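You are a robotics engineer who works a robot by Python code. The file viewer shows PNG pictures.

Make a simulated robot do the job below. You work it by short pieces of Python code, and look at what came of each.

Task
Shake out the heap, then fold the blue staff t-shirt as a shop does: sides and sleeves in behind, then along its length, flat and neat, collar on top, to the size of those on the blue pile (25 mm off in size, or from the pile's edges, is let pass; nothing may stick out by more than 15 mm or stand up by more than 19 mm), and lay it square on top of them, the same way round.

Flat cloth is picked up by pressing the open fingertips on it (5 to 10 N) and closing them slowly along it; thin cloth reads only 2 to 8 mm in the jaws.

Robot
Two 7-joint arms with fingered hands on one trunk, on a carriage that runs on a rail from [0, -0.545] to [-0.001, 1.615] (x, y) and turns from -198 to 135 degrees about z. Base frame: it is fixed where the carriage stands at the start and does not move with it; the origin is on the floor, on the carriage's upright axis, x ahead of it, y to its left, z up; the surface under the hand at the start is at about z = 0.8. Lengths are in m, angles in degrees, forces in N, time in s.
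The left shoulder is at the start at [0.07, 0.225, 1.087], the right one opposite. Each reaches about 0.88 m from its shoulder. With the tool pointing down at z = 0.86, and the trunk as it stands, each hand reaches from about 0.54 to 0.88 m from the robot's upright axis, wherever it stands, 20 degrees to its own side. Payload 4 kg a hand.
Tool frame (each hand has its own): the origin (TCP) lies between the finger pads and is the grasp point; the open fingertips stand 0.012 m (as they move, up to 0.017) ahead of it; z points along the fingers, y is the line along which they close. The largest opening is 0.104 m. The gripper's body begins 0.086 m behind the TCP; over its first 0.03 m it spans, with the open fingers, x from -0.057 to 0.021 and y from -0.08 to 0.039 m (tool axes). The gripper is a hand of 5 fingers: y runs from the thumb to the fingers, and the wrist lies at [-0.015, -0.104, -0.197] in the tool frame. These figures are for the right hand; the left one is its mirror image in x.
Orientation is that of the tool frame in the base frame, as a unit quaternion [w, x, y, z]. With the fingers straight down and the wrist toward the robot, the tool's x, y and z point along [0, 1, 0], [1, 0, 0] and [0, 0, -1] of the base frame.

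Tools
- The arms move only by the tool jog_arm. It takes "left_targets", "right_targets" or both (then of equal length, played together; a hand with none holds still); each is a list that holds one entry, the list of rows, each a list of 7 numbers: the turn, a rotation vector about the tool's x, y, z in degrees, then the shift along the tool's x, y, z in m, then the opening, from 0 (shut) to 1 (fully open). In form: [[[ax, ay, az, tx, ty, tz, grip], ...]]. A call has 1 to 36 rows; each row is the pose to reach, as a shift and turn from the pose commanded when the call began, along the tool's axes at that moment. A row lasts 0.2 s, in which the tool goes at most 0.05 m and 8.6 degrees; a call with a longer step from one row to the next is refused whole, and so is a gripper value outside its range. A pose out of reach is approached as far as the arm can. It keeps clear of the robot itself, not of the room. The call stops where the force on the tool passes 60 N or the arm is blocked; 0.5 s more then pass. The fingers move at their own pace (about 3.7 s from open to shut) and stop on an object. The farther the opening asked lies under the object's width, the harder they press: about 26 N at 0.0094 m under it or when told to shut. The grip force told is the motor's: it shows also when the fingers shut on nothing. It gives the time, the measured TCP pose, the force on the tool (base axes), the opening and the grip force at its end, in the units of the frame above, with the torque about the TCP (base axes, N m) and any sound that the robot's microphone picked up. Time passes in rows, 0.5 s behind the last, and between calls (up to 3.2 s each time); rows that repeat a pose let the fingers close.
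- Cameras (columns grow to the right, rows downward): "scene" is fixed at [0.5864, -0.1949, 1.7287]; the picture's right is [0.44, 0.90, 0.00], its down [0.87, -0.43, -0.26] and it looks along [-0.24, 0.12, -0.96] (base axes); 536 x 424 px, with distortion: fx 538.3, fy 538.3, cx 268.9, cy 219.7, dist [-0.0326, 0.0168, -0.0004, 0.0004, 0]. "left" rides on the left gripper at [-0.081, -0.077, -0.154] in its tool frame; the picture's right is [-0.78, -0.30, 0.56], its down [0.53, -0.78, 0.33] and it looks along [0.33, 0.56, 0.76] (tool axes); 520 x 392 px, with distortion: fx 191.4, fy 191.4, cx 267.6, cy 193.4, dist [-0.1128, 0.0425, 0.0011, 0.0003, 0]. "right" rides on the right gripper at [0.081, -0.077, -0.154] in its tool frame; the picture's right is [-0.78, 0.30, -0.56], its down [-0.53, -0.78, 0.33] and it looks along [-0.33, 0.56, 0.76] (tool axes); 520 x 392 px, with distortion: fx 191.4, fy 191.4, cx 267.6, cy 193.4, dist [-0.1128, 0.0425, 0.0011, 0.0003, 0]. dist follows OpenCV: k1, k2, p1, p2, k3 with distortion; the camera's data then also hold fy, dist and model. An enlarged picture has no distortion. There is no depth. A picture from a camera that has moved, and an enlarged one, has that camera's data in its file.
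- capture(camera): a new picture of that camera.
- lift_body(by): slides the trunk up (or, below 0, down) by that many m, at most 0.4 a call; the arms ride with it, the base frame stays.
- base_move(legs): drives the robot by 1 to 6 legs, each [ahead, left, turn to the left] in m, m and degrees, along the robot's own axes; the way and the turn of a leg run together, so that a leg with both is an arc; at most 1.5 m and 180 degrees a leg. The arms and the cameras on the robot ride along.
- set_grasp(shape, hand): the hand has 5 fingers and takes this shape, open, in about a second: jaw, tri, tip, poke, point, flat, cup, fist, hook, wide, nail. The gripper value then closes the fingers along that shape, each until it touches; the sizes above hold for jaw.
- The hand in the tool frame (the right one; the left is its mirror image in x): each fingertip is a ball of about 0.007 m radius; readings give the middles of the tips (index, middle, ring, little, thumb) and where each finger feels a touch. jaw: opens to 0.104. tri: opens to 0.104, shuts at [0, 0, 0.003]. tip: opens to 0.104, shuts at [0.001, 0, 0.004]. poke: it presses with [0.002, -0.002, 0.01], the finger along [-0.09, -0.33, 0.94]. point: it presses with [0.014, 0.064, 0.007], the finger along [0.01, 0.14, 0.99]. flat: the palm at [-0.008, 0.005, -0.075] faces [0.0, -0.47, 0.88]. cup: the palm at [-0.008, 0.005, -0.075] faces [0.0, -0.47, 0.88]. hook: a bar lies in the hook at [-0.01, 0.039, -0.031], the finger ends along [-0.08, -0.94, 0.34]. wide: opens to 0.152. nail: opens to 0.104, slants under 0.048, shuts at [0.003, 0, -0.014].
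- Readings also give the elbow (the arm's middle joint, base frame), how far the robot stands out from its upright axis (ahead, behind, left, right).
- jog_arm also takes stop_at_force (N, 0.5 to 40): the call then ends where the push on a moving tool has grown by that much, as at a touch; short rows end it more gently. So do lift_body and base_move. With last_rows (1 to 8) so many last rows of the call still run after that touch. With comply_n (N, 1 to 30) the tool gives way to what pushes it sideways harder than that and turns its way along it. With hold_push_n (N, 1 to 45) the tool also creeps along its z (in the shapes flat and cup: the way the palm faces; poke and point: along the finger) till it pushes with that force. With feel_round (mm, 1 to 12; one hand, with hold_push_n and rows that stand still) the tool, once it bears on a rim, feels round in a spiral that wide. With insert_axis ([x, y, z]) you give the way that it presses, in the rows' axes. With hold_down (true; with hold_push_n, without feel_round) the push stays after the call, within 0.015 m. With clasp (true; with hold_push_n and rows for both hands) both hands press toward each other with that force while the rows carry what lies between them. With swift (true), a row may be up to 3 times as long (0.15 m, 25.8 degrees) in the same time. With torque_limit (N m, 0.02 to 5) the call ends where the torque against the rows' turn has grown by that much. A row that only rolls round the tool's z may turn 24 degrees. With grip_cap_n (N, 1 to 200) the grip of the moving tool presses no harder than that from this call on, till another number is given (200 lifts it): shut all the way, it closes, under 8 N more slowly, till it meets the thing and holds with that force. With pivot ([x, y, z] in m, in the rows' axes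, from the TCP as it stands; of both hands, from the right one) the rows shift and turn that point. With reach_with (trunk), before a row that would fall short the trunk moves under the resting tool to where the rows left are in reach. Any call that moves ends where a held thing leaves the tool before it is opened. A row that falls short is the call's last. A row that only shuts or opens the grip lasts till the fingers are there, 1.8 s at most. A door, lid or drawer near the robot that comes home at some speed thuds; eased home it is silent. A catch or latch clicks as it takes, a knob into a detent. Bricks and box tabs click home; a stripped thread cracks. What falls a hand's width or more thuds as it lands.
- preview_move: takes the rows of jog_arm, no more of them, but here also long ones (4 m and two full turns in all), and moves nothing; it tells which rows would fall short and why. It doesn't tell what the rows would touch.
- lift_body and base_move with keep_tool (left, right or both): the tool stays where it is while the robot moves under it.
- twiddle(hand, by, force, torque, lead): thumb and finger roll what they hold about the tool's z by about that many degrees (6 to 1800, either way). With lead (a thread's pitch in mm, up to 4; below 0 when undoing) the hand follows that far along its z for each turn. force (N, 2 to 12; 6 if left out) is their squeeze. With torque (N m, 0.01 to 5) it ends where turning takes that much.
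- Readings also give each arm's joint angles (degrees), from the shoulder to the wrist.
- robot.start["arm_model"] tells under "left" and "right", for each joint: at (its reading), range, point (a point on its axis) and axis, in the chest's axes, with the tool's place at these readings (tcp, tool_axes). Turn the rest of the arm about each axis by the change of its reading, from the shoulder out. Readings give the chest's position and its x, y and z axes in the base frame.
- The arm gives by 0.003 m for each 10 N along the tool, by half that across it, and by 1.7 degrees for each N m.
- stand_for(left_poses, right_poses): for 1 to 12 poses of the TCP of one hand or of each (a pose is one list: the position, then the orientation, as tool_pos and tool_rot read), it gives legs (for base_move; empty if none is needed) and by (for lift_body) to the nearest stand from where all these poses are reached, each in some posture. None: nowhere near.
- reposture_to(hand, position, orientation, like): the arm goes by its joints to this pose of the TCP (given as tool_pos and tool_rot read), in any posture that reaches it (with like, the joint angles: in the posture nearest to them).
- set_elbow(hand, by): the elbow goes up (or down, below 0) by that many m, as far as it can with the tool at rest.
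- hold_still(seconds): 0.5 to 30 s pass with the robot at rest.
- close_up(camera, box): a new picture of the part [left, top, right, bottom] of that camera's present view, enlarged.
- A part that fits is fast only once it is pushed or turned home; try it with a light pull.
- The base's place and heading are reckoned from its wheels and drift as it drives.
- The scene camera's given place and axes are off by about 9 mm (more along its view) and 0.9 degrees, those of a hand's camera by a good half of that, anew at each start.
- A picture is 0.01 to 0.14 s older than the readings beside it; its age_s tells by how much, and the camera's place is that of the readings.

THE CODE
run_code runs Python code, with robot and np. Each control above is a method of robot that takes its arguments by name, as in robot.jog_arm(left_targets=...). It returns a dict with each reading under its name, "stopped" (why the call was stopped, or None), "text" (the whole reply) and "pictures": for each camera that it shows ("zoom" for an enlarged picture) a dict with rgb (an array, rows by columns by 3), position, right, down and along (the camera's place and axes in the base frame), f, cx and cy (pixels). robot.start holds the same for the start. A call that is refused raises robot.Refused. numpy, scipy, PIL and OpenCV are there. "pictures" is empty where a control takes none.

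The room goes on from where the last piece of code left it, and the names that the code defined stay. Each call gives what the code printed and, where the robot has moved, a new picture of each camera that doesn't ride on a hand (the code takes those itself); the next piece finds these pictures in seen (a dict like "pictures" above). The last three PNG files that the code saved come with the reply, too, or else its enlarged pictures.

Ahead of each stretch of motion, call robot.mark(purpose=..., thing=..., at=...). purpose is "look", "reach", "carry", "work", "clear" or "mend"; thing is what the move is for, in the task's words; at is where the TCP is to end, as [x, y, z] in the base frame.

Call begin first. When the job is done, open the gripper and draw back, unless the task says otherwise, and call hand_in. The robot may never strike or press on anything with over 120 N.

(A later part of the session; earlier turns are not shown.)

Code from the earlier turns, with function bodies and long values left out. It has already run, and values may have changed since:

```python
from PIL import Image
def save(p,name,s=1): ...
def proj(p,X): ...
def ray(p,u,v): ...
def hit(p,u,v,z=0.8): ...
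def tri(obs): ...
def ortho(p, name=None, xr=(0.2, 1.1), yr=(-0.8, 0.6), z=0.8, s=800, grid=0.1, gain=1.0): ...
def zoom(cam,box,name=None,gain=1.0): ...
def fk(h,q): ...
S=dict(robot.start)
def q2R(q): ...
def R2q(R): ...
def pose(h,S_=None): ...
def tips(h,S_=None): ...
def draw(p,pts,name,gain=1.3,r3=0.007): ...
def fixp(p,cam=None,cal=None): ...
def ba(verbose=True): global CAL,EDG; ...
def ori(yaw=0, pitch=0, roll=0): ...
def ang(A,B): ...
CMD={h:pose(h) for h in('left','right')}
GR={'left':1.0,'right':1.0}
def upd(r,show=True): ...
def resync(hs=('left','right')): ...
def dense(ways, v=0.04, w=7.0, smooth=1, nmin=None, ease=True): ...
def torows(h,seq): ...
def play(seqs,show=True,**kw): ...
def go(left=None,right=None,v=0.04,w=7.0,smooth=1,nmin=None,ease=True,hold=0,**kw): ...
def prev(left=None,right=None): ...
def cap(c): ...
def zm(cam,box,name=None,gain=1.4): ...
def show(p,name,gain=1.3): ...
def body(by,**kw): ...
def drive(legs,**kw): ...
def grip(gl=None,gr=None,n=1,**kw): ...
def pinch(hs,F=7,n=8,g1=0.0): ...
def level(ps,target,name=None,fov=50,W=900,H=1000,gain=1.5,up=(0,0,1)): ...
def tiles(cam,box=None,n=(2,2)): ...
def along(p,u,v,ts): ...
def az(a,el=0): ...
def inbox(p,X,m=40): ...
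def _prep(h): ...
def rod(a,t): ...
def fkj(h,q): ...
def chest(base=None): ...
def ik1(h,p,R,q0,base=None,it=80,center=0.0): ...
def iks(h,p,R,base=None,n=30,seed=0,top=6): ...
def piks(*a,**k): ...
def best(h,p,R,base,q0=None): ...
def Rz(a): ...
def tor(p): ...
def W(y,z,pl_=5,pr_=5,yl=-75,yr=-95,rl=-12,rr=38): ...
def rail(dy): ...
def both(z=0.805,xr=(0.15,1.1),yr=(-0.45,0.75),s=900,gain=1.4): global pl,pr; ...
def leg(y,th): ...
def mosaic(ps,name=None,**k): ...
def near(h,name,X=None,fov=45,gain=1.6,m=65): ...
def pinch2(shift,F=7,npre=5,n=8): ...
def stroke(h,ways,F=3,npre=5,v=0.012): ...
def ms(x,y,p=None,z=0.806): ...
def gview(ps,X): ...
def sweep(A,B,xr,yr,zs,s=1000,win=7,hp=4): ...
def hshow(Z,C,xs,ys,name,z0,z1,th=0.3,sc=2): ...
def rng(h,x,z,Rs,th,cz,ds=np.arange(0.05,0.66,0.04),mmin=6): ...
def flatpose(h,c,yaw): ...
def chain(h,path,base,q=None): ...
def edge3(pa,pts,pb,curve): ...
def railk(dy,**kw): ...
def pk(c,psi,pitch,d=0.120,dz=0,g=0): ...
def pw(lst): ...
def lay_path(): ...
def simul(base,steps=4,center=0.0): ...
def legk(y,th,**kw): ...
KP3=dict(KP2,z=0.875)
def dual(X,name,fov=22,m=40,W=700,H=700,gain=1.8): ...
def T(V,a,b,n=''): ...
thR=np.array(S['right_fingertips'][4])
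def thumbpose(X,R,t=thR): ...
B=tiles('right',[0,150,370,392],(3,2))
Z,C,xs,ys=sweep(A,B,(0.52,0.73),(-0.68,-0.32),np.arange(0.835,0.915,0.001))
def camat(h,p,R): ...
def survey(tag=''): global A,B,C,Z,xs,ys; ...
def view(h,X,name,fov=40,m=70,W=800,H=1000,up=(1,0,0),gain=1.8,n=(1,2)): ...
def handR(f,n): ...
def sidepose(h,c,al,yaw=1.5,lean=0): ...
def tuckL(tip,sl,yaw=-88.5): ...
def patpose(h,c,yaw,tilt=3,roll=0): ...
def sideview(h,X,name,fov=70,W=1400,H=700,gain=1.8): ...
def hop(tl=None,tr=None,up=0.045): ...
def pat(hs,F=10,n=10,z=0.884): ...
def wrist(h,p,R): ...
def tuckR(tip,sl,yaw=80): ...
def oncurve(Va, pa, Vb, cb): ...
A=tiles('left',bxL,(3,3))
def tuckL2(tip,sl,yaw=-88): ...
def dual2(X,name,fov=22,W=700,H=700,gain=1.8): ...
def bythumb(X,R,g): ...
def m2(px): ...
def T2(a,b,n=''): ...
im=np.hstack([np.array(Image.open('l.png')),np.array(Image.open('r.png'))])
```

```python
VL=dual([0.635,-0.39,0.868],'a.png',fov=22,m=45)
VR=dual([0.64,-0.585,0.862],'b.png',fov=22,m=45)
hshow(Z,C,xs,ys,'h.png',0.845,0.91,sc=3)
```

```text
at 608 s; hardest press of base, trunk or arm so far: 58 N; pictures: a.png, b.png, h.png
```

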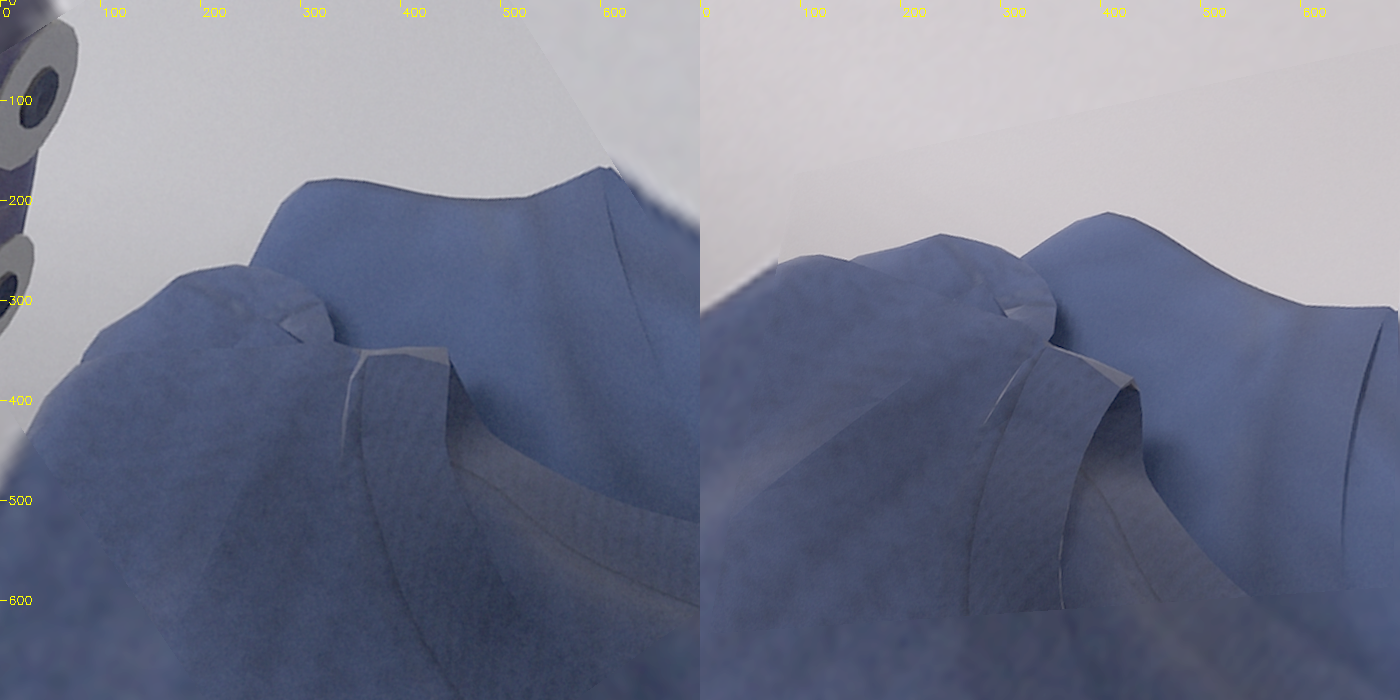

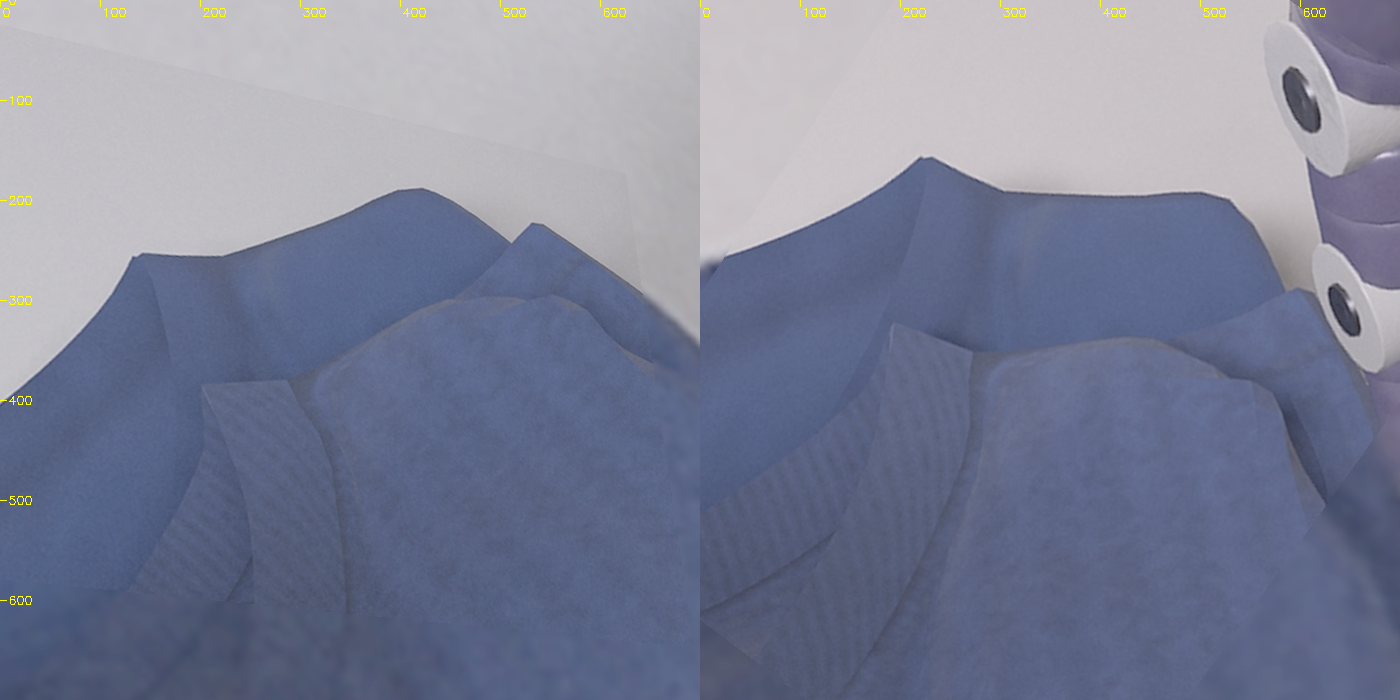

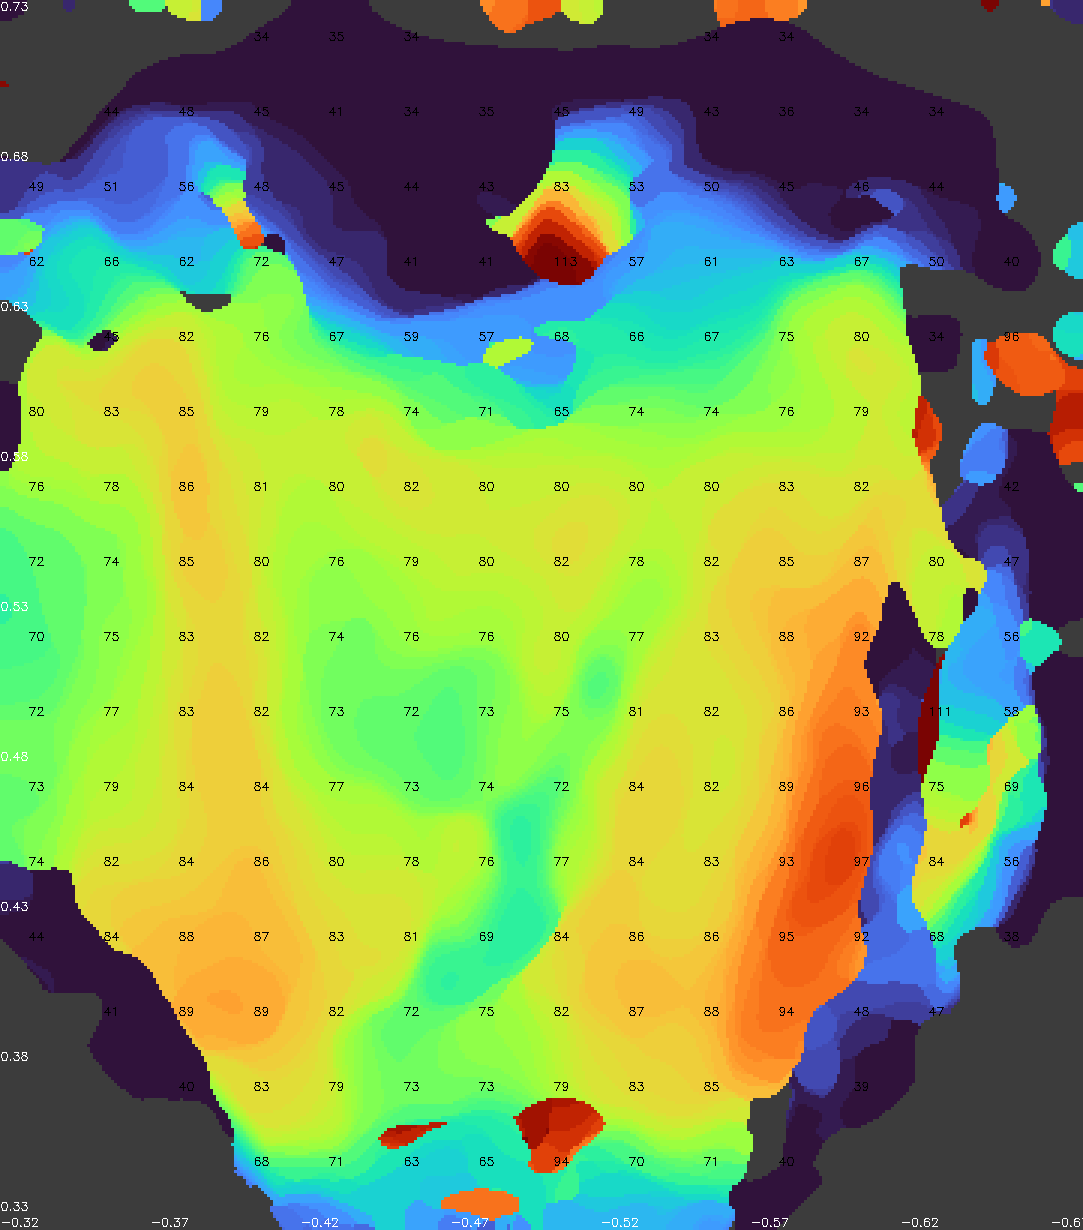

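```python
a=T(VL,(448,350),(434,380),'L tip'); b=T(VL,(361,352),(350,344),'L seam'); T(VL,(447,440),(392,420),'front band edge?'); T(VL,(240,266),(242,235),'lip')
c=T(VR,(203,385),(193,324),'R tip'); d=T(VR,(291,381),(273,352),'R seam'); T(VR,(535,224),(598,290),'hem corner'); T(VR,(140,254),(226,157),'pile tip R'); T(VL,(605,168),(686,308),'pile tip L')
for h in('left','right'): print(h,np.round(S[h+'_fingertips'],4), S[h+'_elbow'] if h+'_elbow' in S else '')
print([k for k in S.keys()])
```

```text
L tip [ 0.64   -0.4093  0.8707] 0.3
L seam [ 0.6306 -0.3938  0.8785] 0.4
front band edge? [ 0.6166 -0.4159  0.8866] 2.8
lip [ 0.6259 -0.3709  0.9037] 2.4
R tip [ 0.6566 -0.556   0.8592] 0.3
R seam [ 0.6428 -0.5696  0.8633] 0.7
hem corner [ 0.6343 -0.6363  0.8687] 0.4
pile tip R [ 0.7077 -0.5761  0.8381] 0.5
pile tip L [ 0.7093 -0.4284  0.8433] 0.0
left [[-0.0058  0.0239  0.0035]
 [ 0.0113  0.0242  0.0038]
 [ 0.029   0.0251 -0.0003]
 [ 0.0416  0.027  -0.0116]
 [-0.0001 -0.0239  0.0032]] [0.4499, -0.023, 1.192]
right [[ 0.0059  0.0238  0.0042]
 [-0.0109  0.0229  0.0037]
 [-0.0278  0.0245 -0.0004]
 [-0.0425  0.0266 -0.012 ]
 [ 0.0006 -0.0248  0.0027]] [0.208, -0.784, 1.146]
['stopped', 'text', 'clock', 'left_tool_pos', 'left_tool_rot', 'left_force', 'left_torque', 'left_finger_gap', 'left_grasp_force', 'left_shape', 'left_fingertips', 'left_joint angles', 'left_elbow', 'right_tool_pos', 'right_tool_rot', 'right_force', 'right_torque', 'right_finger_gap', 'right_grasp_force', 'right_shape', 'right_fingertips', 'right_joint angles', 'right_elbow', 'trunk travel left (down, up)', 'robot x, y, heading', 'stands out', 'chest position', 'chest axes', 'pictures', 'arm_model', "right joints allow a turn about the tool's z of", 'left_mean force', 'right_mean force', 'stopped in row 4 (right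 hand)', "left joints allow a turn about the tool's z of", 'cut short', 'stopped in row 1 (right hand)', 'right_touch', 'left_touch', 'stopped in row 14 (right hand)', 'the right forearm leant on something, up to 62 N', 'hardest press of base, trunk or arm so far', 'stops so far', 'stopped in row 8 (right hand)', 'the right forearm leant on something, up to 12 N', 'stopped in row 12 (left hand)', 'stopped in row 6 (right hand)', 'stopped in row 8 (left hand)']
at 608 s; hardest press of base, trunk or arm so far: 58 N; pictures: none, as the robot has not moved
```

```python
RL=ori(-18,-8,6); RR=ori(8,4,14)
pL=np.array([0.635,-0.401,0.8735]); XR=np.array([0.640,-0.558,0.874]); pR=thumbpose(XR,RR)
print(pR)
prev(left=[(pL+[0,0,0.04],RL,.32),(pL,RL,.32),(pL+[0.075,-0.011,0.003],RL,0)],right=[(pR+[0,0,0.04],RR,.32),(pR,RR,.32),(pR+[0.056,-0.011,-0.012],RR,.32)])
for p in (pR,pR+[0.056,-0.011,-0.012]): print(wrist('right',p,RR))
for h,p,R in(('left',pL,RL),('right',pR,RR)): print(h,np.round(p+np.array(S[h+'_fingertips'])@R.T,4))
```

```text
[ 0.66492153 -0.5556465   0.8790802 ]
every row is in reach
left fingertips at the last pose, as now bent (base frame): [[0.73, -0.425, 0.866], [0.735, -0.409, 0.867], [0.742, -0.393, 0.873], [0.75, -0.383, 0.886], [0.687, -0.404, 0.874]]
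right fingertips at the last pose, as now bent (base frame): [[0.743, -0.558, 0.867], [0.745, -0.574, 0.862], [0.748, -0.591, 0.862], [0.753, -0.607, 0.871], [0.696, -0.57, 0.863]]
[ 0.55788951 -0.63351333  1.05888817]
[ 0.61388951 -0.64451333  1.04688817]
left [[ 0.6553 -0.4133  0.8661]
 [ 0.661  -0.3972  0.8676]
 [ 0.668  -0.3814  0.8733]
 [ 0.6749 -0.3718  0.8855]
 [ 0.6121 -0.3933  0.8737]]
right [[ 0.6877 -0.5456  0.8781]
 [ 0.6893 -0.562   0.8745]
 [ 0.6933 -0.579   0.8745]
 [ 0.6972 -0.5957  0.8823]
 [ 0.6404 -0.5578  0.8749]]
at 608 s; hardest press of base, trunk or arm so far: 58 N; pictures: scene
```

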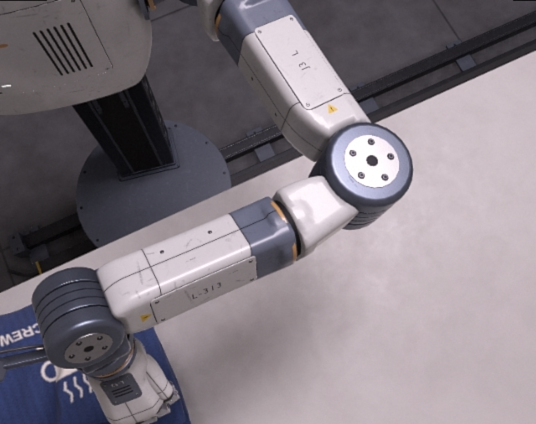

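```python
RL=ori(-18,-8,0); RR=ori(8,8,18)
pL=np.array([0.635,-0.402,0.8735]); XR=np.array([0.640,-0.558,0.874]); pR=thumbpose(XR,RR)
cl=pL+RL@np.array([-0.081,-0.077,-0.154]); cr=pR+RR@np.array([0.081,-0.077,-0.154]); print(cl,cr,np.linalg.norm(cl-cr), np.linalg.norm(cl+[0.045,-0.007,0]-cr))
for h,p,R in(('left',pL,RL),('right',pR,RR)): print(h,np.round(p+np.array(S[h+'_fingertips'])@R.T,4))
robot.mark(purpose='reach',thing='collar of the blue staff t-shirt',at=pL.tolist())
r=go(left=[(pL+[-0.01,0,0.06],RL,.32),(pL+[0,0,0.022],RL,.32)],right=[(pR+[-0.01,0,0.06],RR,.32),(pR+[0,0,0.012],RR,.32)],v=0.03)
V=dual([0.64,-0.48,0.868],'a.png',fov=70,m=130)
```

```text
[ 0.55783462 -0.46209589  1.03671761] [ 0.56131246 -0.54070277  1.03983337] 0.07874544338496525 0.08283322356342868
left [[ 0.6553 -0.4147  0.8667]
 [ 0.6608 -0.3985  0.8664]
 [ 0.6676 -0.3821  0.8703]
 [ 0.6748 -0.3712  0.8812]
 [ 0.612  -0.3946  0.8737]]
right [[ 0.6872 -0.5458  0.8819]
 [ 0.6892 -0.5618  0.8771]
 [ 0.6934 -0.5787  0.876 ]
 [ 0.697  -0.5959  0.8827]
 [ 0.6404 -0.5579  0.8749]]
t 611.2 stopped None base [0.0004, -0.2723, -10.9] chest z 1.2085
  left [0.6343, -0.4025, 0.893] F [-0.1, 0.4, 0.6] gap 0.0338 gf 0.1 q [76.4, 12.6, -87.0, 71.9, 53.6, -69.1, 58.0]
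  right [0.6646, -0.5572, 0.8931] F [0.1, 0.2, -0.2] gap 0.0348 gf 0.0 q [55.8, 33.8, -55.2, 70.8, 70.2, -45.9, 9.2]
at 611 s; hardest press of base, trunk or arm so far: 58 N; pictures: scene, a.png
```

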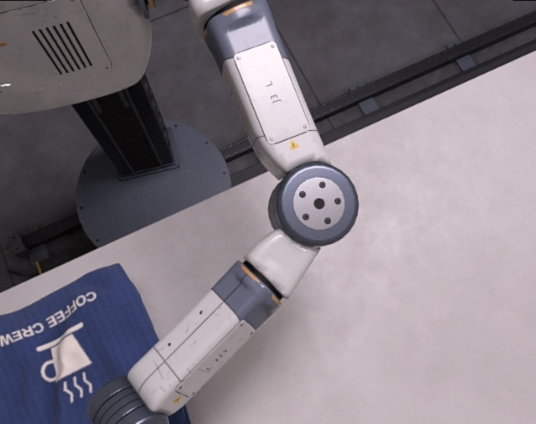

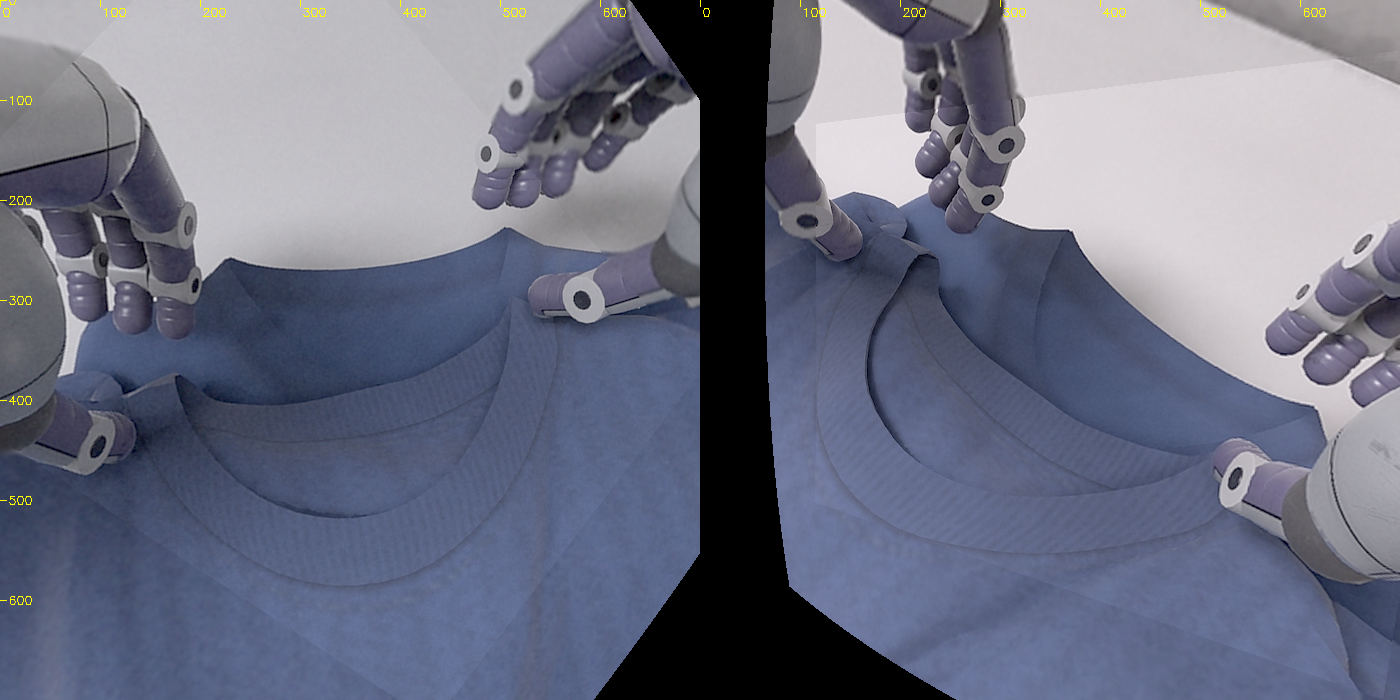

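```python
robot.mark(purpose='reach',thing='collar of the blue staff t-shirt',at=pL.tolist())
pL=np.array([0.635,-0.403,0.8715])
pR2=thumbpose([0.6395,-0.5575,0.870],RR)
seqL=[(pL+[0,0,dz],RL,g) for dz,g in[(0.014,.32),(0.006,.32),(0,.32),(0,.27),(0,.22),(0,.17),(0,.12),(0,.07),(0,.02),(0,0),(0,0),(0,0)]]
p0=CMD['right'][0]
seqR=[(p0+(pR2-p0)*min(1,(i+1)/4),RR,.32) for i in range(len(seqL))]
r=play({'left':seqL,'right':seqR})
print(S['left_touch'],S['right_touch'])
V=dual([0.64,-0.40,0.868],'a.png',fov=35,m=70)
```

```text
t 614.3 stopped None base [0.0004, -0.2723, -10.9] chest z 1.2085
  left [0.6349, -0.4033, 0.8701] F [0.4, 0.6, 3.0] gap 0.0047 gf 26.1 q [74.3, 11.9, -87.5, 70.1, 51.9, -67.0, 58.0]
  right [0.6635, -0.5562, 0.8772] F [-0.1, 0.3, 0.3] gap 0.0348 gf 0.1 q [54.5, 33.3, -55.2, 69.7, 70.2, -44.4, 8.1]
[[-0.0074, 0.01, 0.0116], None, None, None, None] [None, None, None, [-0.0543, 0.0715, -0.0306], None]
at 614 s; hardest press of base, trunk or arm so far: 58 N; pictures: scene, a.png
```

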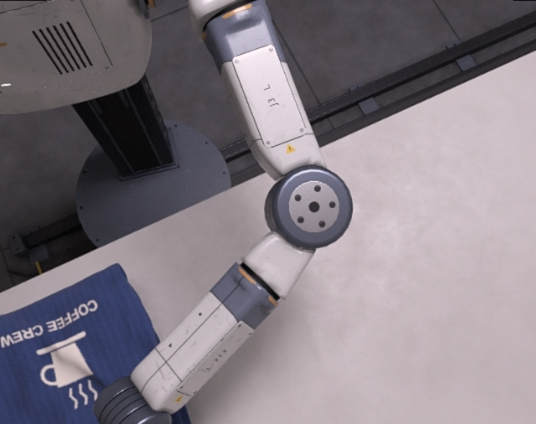

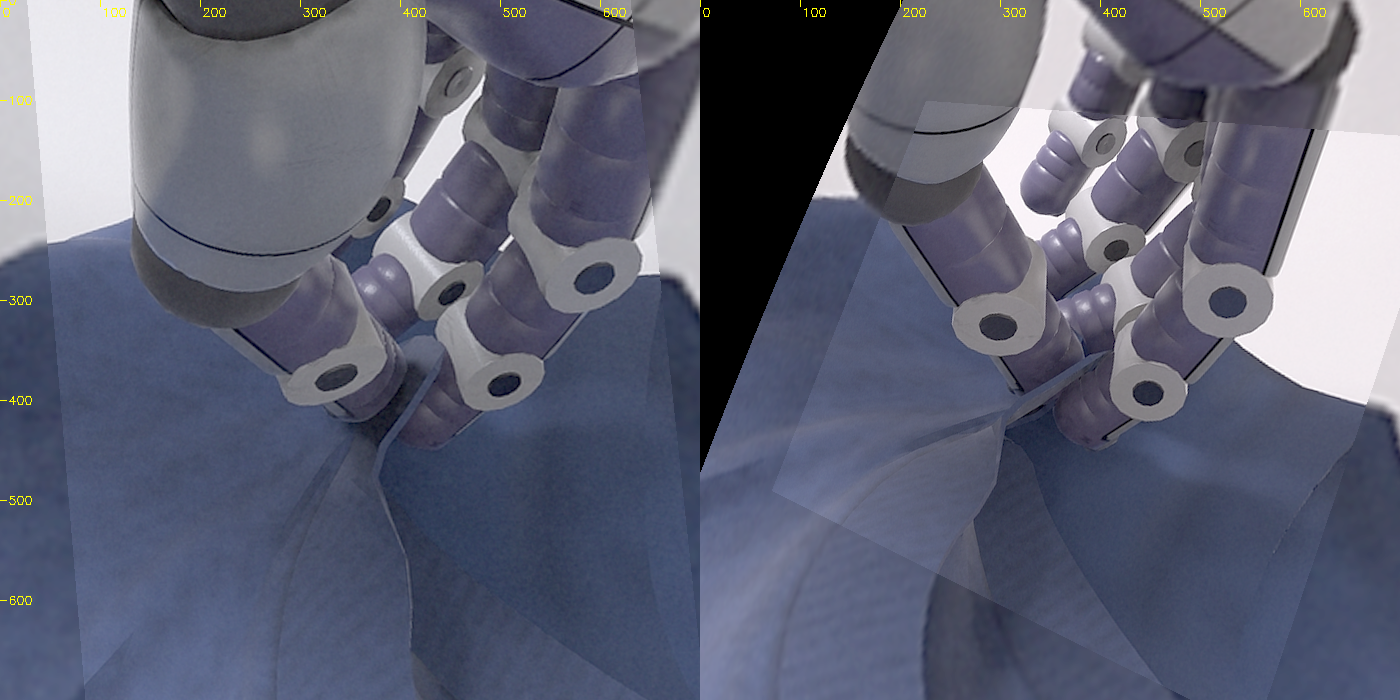

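```python
robot.mark(purpose='work',thing='collar of the blue staff t-shirt',at=[0.698,-0.414,0.876])
p,R=CMD['right']
r=play({'right':[(p,R,.32)]*7},hold_push_n=4.5,hold_down=True)
print(np.round(tips('right'),4),S.get('right_mean force'),r.get('right_touch'))
r=go(left=[(pL+[0.012,-0.002,0.009],RL,0),(pL+[0.036,-0.007,0.009],RL,0)],v=0.007,ease=False)
V=dual([0.65,-0.48,0.868],'a.png',fov=70,m=130)
```

```text
t 615.9 stopped None base [0.0004, -0.2723, -10.9] chest z 1.2085
  left [0.6338, -0.404, 0.8706] F [0.0, -0.8, 2.9] gap 0.0023 gf 25.9 q [74.3, 11.8, -87.5, 70.1, 51.9, -67.0, 58.0]
  right [0.6635, -0.555, 0.8748] F [-1.1, -1.0, 5.2] gap 0.032 gf 0.1 q [54.4, 32.9, -55.3, 69.2, 70.1, -44.2, 7.9]
[[ 0.6862 -0.5449  0.8759]
 [ 0.6882 -0.5609  0.8711]
 [ 0.6923 -0.5779  0.8701]
 [ 0.6958 -0.5951  0.8769]
 [ 0.6404 -0.5568  0.8693]] [-0.65, -0.61, 2.81] None
t 618.4 stopped None base [0.0004, -0.2723, -10.9] chest z 1.2085
  left [0.6703, -0.4101, 0.8778] F [-0.5, 0.1, 0.9] gap 0.0016 gf 26.0 q [75.2, 7.6, -85.6, 58.6, 54.7, -64.6, 50.3]
  right [0.6637, -0.5549, 0.8751] F [-0.8, -0.7, 5.0] gap 0.0341 gf 0.0 q [54.4, 32.9, -55.2, 69.2, 70.1, -44.3, 7.9]
at 618 s; hardest press of base, trunk or arm so far: 58 N; pictures: scene, a.png
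```

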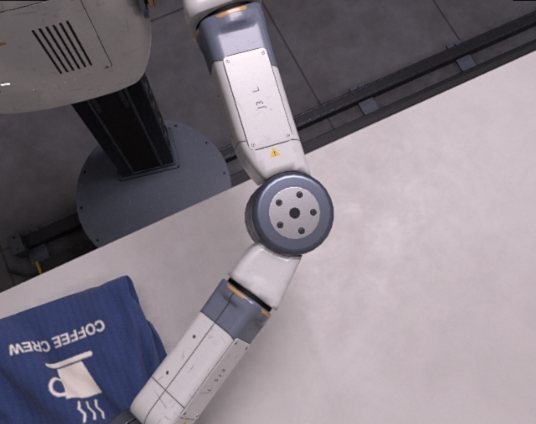

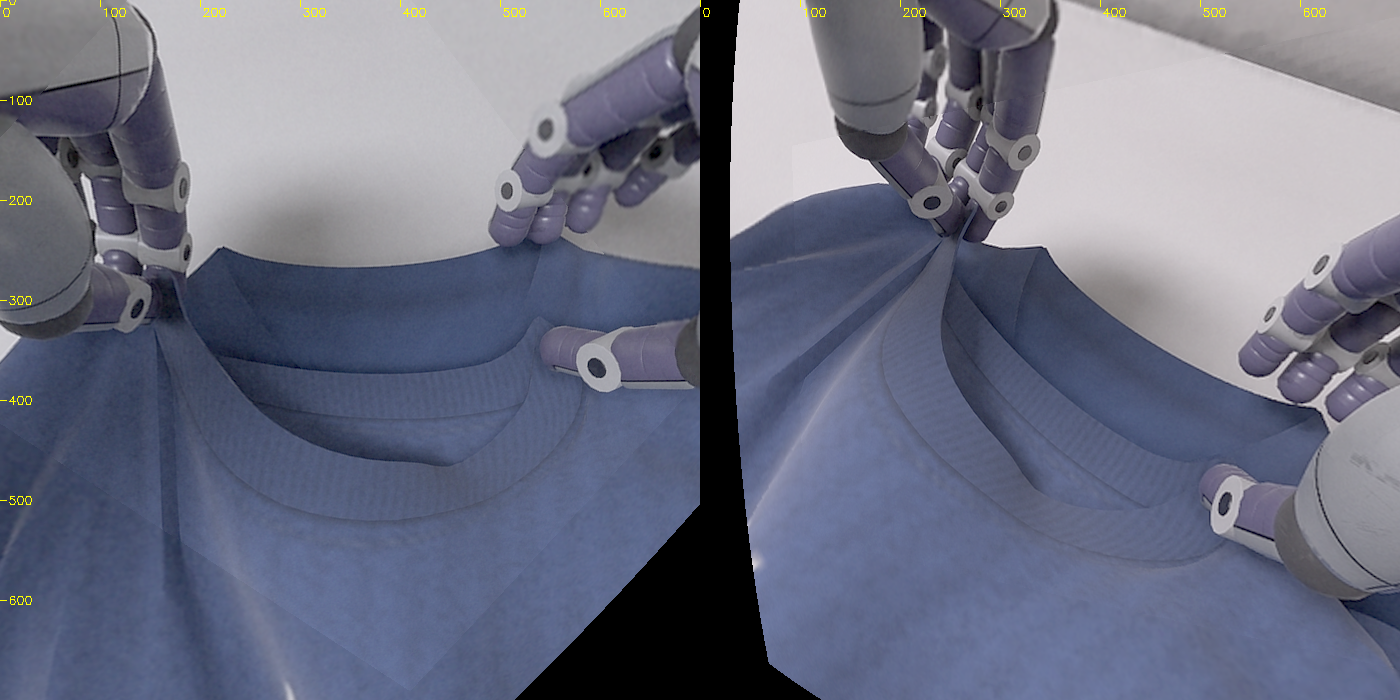

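```python
robot.mark(purpose='work',thing='collar of the blue staff t-shirt',at=[0.717,-0.566,0.872])
p,R=CMD['right']
r=play({'right':[(p+np.array([0.032,-0.0065,0])*(i+1)/8,R,.32) for i in range(8)]},hold_push_n=4.5,hold_down=True)
print(np.round(tips('right')[4],4))
V=dual([0.66,-0.50,0.868],'a.png',fov=70,m=130)
```

```text
t 620.5 stopped None base [0.0004, -0.2723, -10.9] chest z 1.2085
  left [0.6706, -0.4098, 0.8778] F [-0.2, 0.3, 0.6] gap 0.0016 gf 26.0 q [75.2, 7.6, -85.6, 58.6, 54.7, -64.6, 50.3]
  right [0.6954, -0.5604, 0.8752] F [-2.6, 0.6, 4.2] gap 0.033 gf 0.1 q [57.7, 27.4, -54.2, 57.9, 73.9, -44.7, 0.0]
[ 0.6723 -0.5622  0.8697]
at 620 s; hardest press of base, trunk or arm so far: 58 N; pictures: scene, a.png
```

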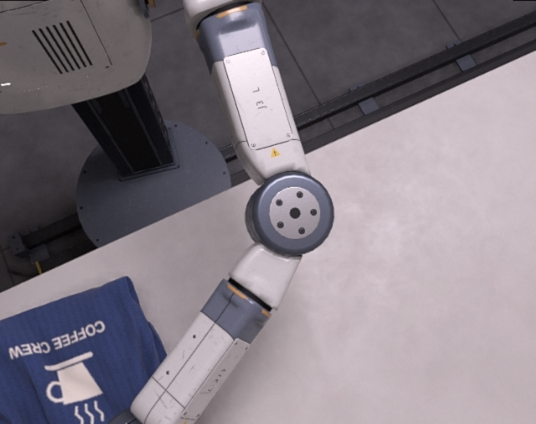

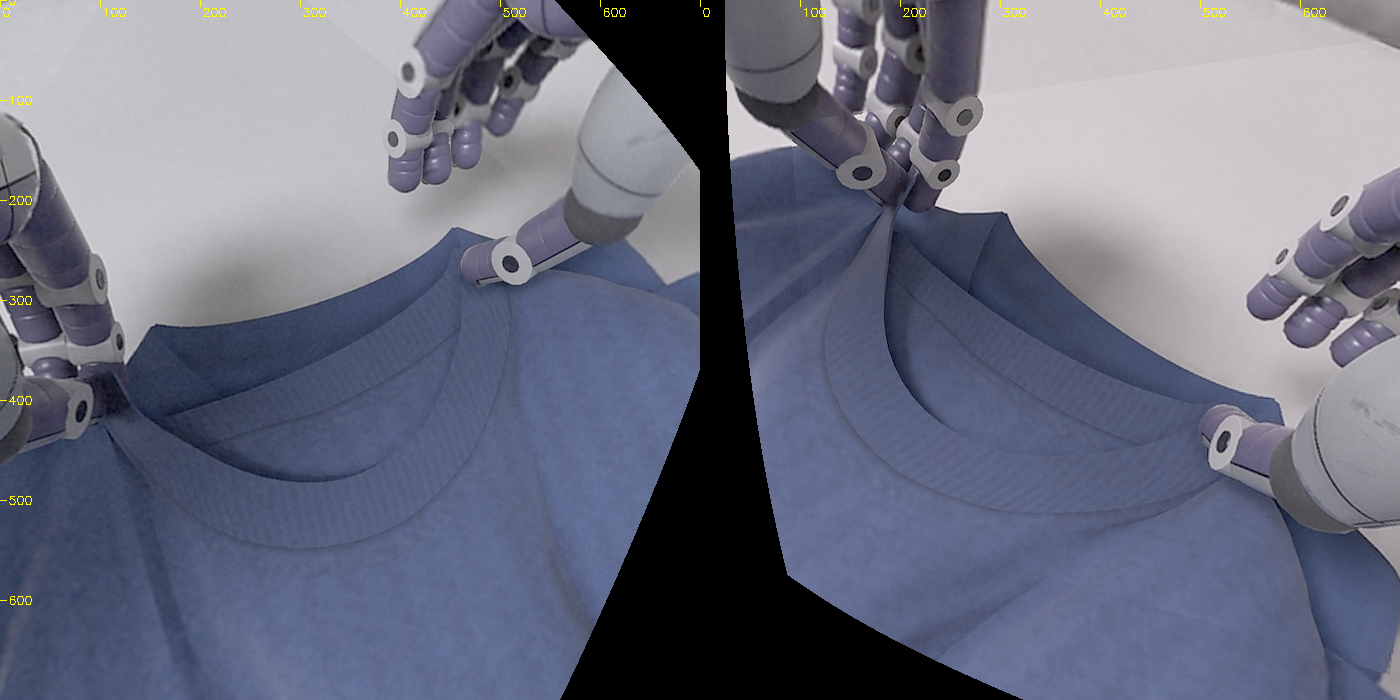

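```python
T(V,(156,325),(305,212),'pile tip L'); T(V,(457,228),(578,399),'pile tip R')
sc=mosaic(tiles('scene',[0,260,220,424],(2,2)),None,**KP3)
A=tiles('left',[150,0,520,392],(3,3)); B=tiles('right',[0,0,370,392],(3,3))
l=mosaic(A,None,**KP3); rr=mosaic(B,None,**KP3)
Image.fromarray(np.hstack([l,rr])).save('lr.png'); Image.fromarray(sc).save('s.png')
```

```text
pile tip L [ 0.713  -0.4302  0.8427] 0.2
pile tip R [ 0.7089 -0.5758  0.8408] 0.8
at 620 s; hardest press of base, trunk or arm so far: 58 N; pictures: lr.png, s.png
```

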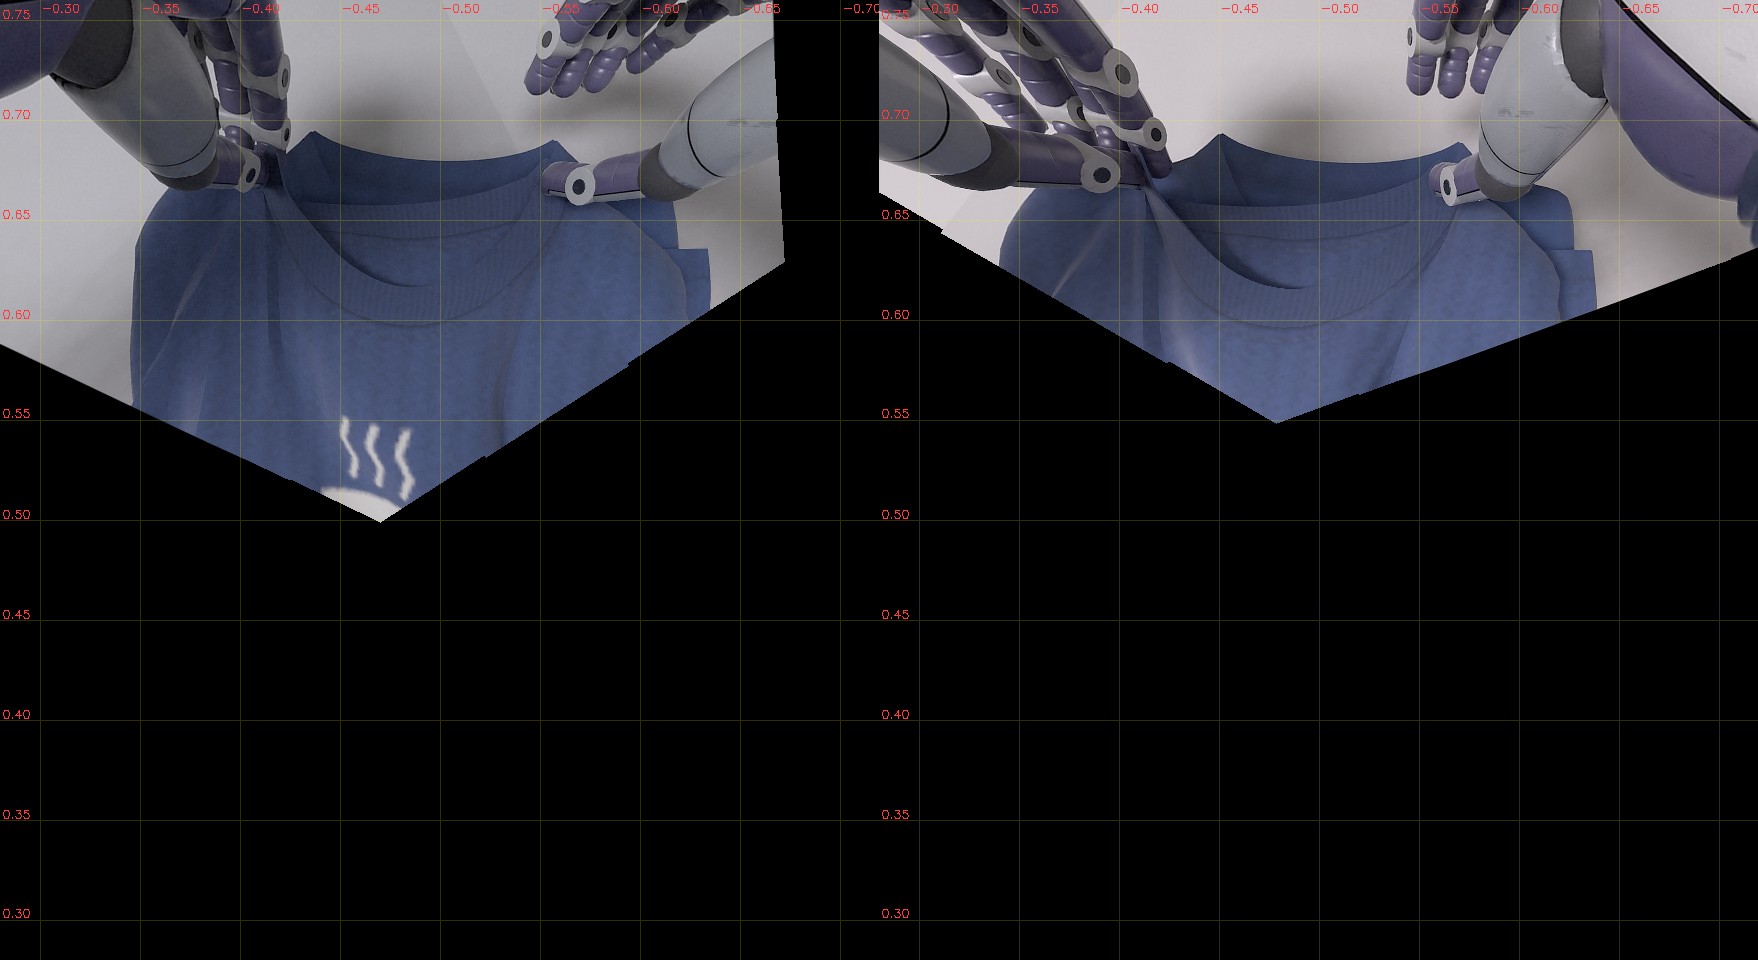

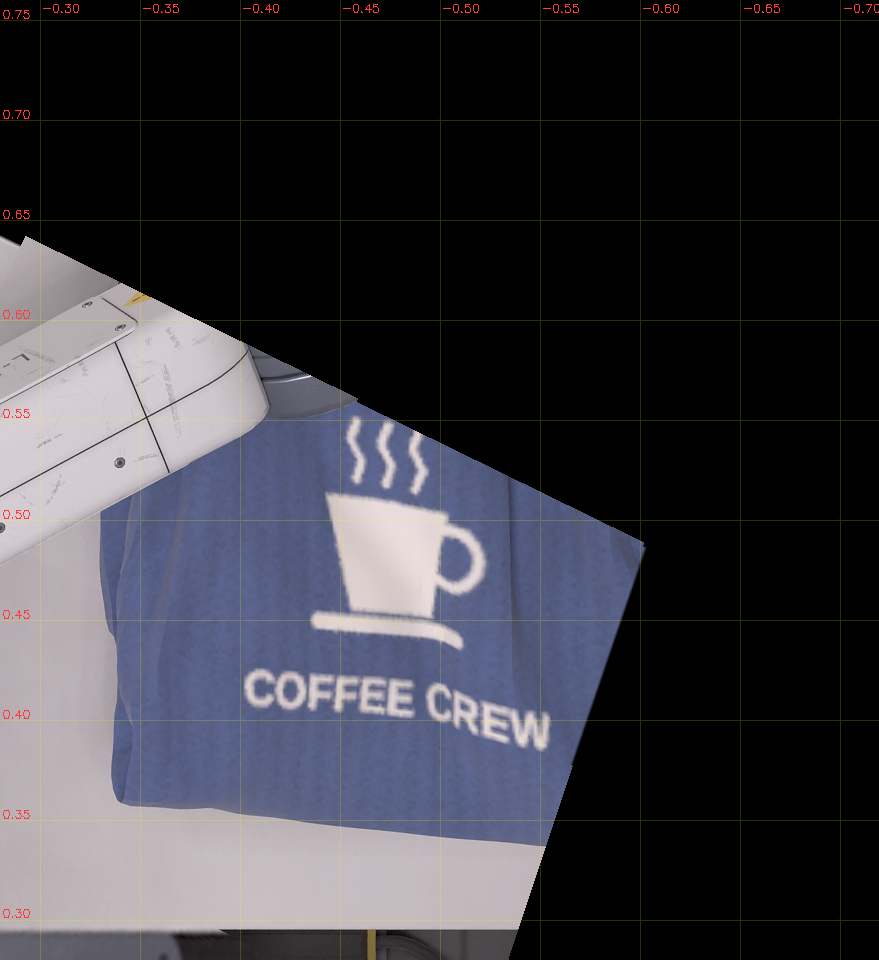

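```python
robot.mark(purpose='work',thing='collar of the blue staff t-shirt',at=[0.72,-0.566,0.875])
p,R=CMD['right']; q,Q=CMD['left']; n=7
r=play({'right':[(p+np.array([0.025,-0.005,0])*(i+1)/n,R,.32) for i in range(n)],'left':[(q+np.array([0.020,-0.004,-0.002])*(i+1)/n,Q,0) for i in range(n)]})
print(np.round(tips('right')[4],4))
V=dual([0.68,-0.50,0.868],'a.png',fov=70,m=130)
sc=mosaic(tiles('scene',[0,260,220,424],(2,2)),'s.png',**KP3)
```

```text
t 622.2 stopped None base [0.0004, -0.2723, -10.9] chest z 1.2085
  left [0.6905, -0.4139, 0.8756] F [-0.2, 0.4, 0.6] gap 0.0016 gf 25.8 q [75.3, 4.2, -84.5, 50.2, 56.2, -62.4, 45.2]
  right [0.7194, -0.5654, 0.875] F [-2.6, 0.6, 4.2] gap 0.0335 gf 0.1 q [60.8, 22.4, -52.8, 47.1, 77.1, -45.2, -7.6]
[ 0.6962 -0.5672  0.8695]
at 622 s; hardest press of base, trunk or arm so far: 58 N; pictures: scene, a.png, s.png
```

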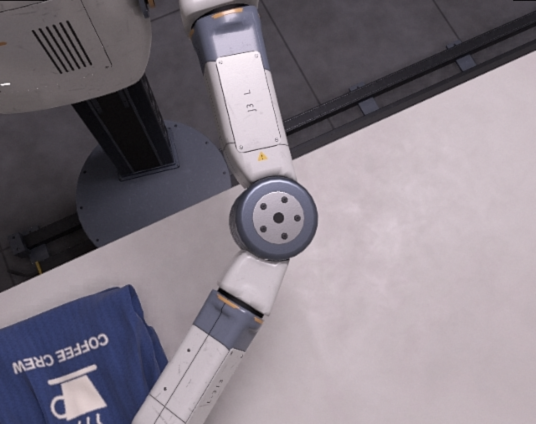

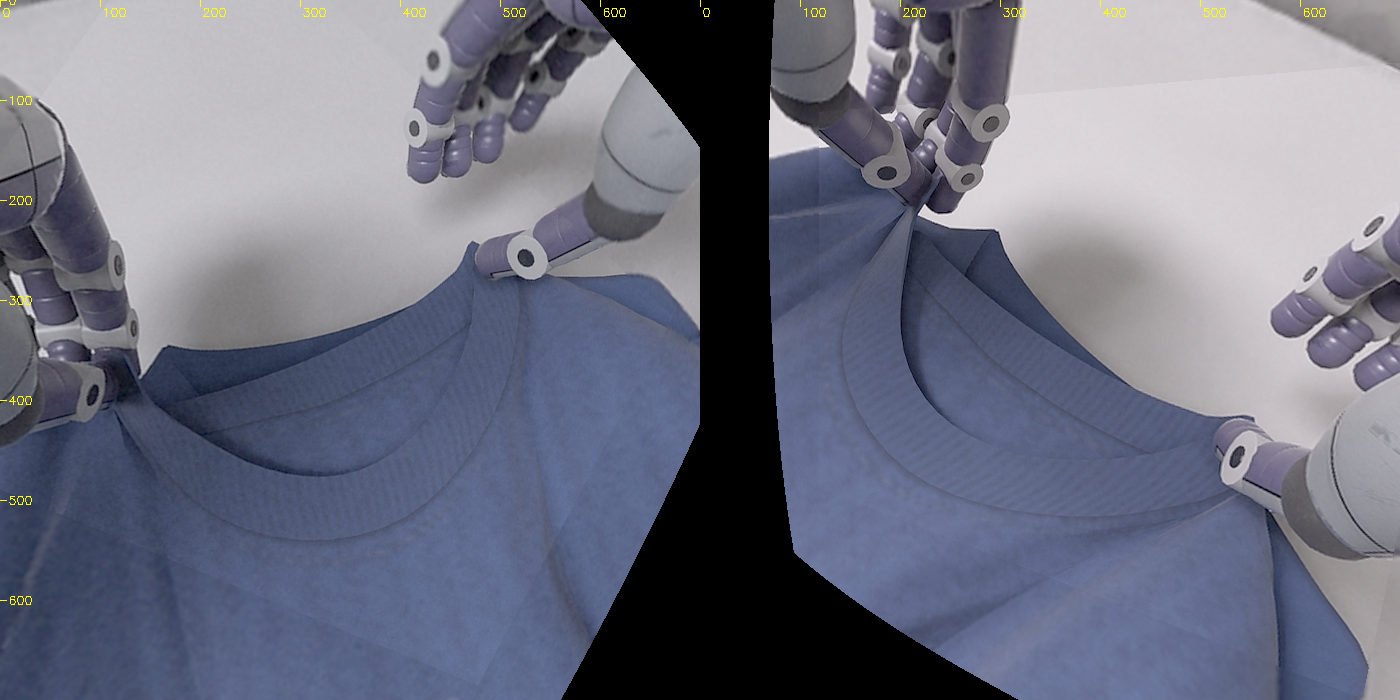

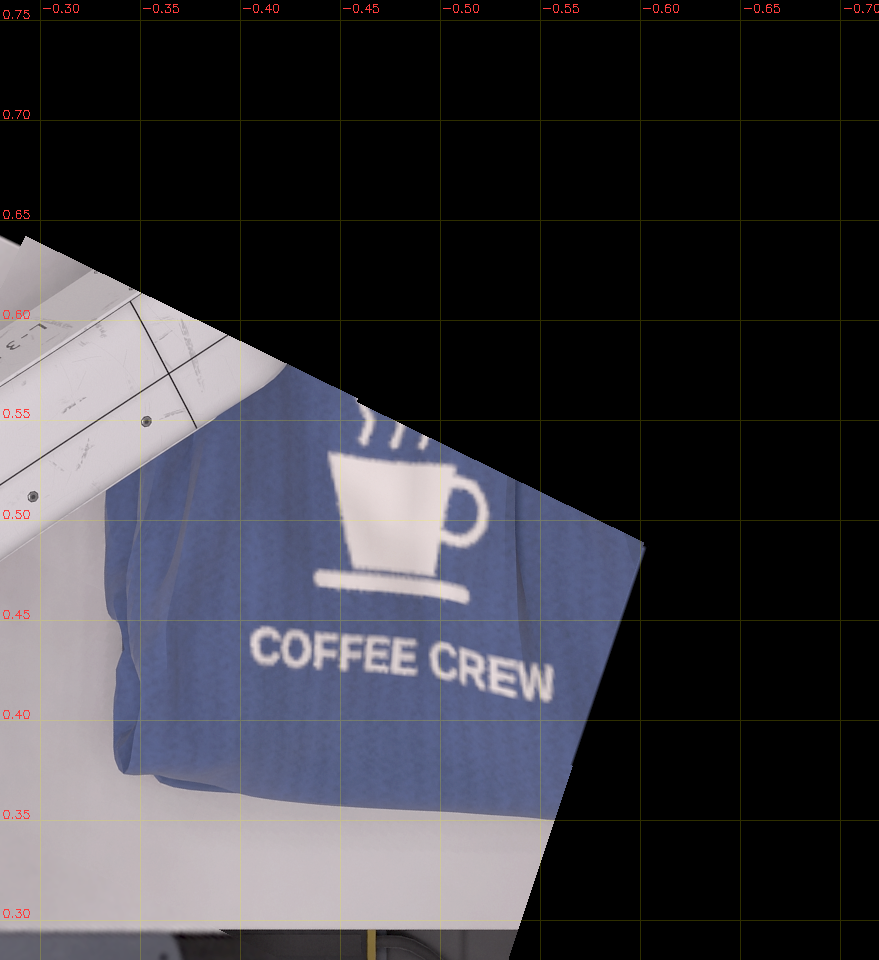

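```python
robot.mark(purpose='clear',thing='collar of the blue staff t-shirt',at=[0.46,-0.325,1.085])
q,Q=CMD['left']; p,R=CMD['right']
th=lambda g:np.array([0,-(0.008+0.052*g),0.0033])
X0=q+Q@th(0)
seq=[]
for g,dx,dz in[(0.06,0,0),(0.12,0.001,0),(0.18,0.002,0),(0.24,0.004,0),(0.30,0.008,0),(0.32,0.013,0.001),(0.32,0.019,0.004)]:
    seq.append((X0+[dx,-0.002*dx/0.019,dz]-Q@th(g),Q,g))
seq+= [(seq[-1][0]+[0.002,0,0.012],Q,.32),(seq[-1][0]+[-0.002,0,0.03],Q,.32)]
seqR=[(p,R,.32)]*6+[(p+[0,0,0.006],R,.32),(p+[0,0,0.018],R,.32),(p+[-0.004,0,0.036],R,.32)]
d={'left':seq,'right':seqR}
sv={h:(CMD[h],GR[h]) for h in d}
for h in d: CMD[h]=d[h][-1][:2]; GR[h]=.32
e=dense({'left':[((0.66,-0.39,0.99),ori(-12,-14),.32),((0.46,-0.325,1.085),ori(-3,-22),.32)],'right':[((0.66,-0.60,0.99),ori(5,-6,10),.32),((0.46,-0.645,1.085),ori(0,-22),.32)]},0.04,7,1,None,True)
for h in d: CMD[h],GR[h]=sv[h]; d[h]=d[h]+e[h]
r=play(d)
survey()
im=np.hstack([np.array(Image.open('l.png')),np.array(Image.open('r.png'))]); Image.fromarray(im).save('lr.png')
mosaic(tiles('scene',[0,260,220,424],(2,2)),'s.png',**KP3); hshow(Z,C,xs,ys,'h.png',0.845,0.91,sc=3)
```

```text
t 627.6 stopped None base [0.0004, -0.2723, -10.9] chest z 1.2087
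  left [0.4613, -0.3246, 1.0837] F [0.1, 0.3, 1.2] gap 0.032 gf 0.0 q [96.5, 25.8, -80.4, 107.7, 84.4, -100.0, 88.7]
  right [0.4605, -0.6469, 1.0813] F [0.3, 0.3, -0.2] gap 0.0346 gf 0.0 q [78.2, 54.6, -57.6, 101.1, 79.1, -100.5, 30.4]
at 628 s; hardest press of base, trunk or arm so far: 58 N; pictures: scene, lr.png, s.png, h.png
```

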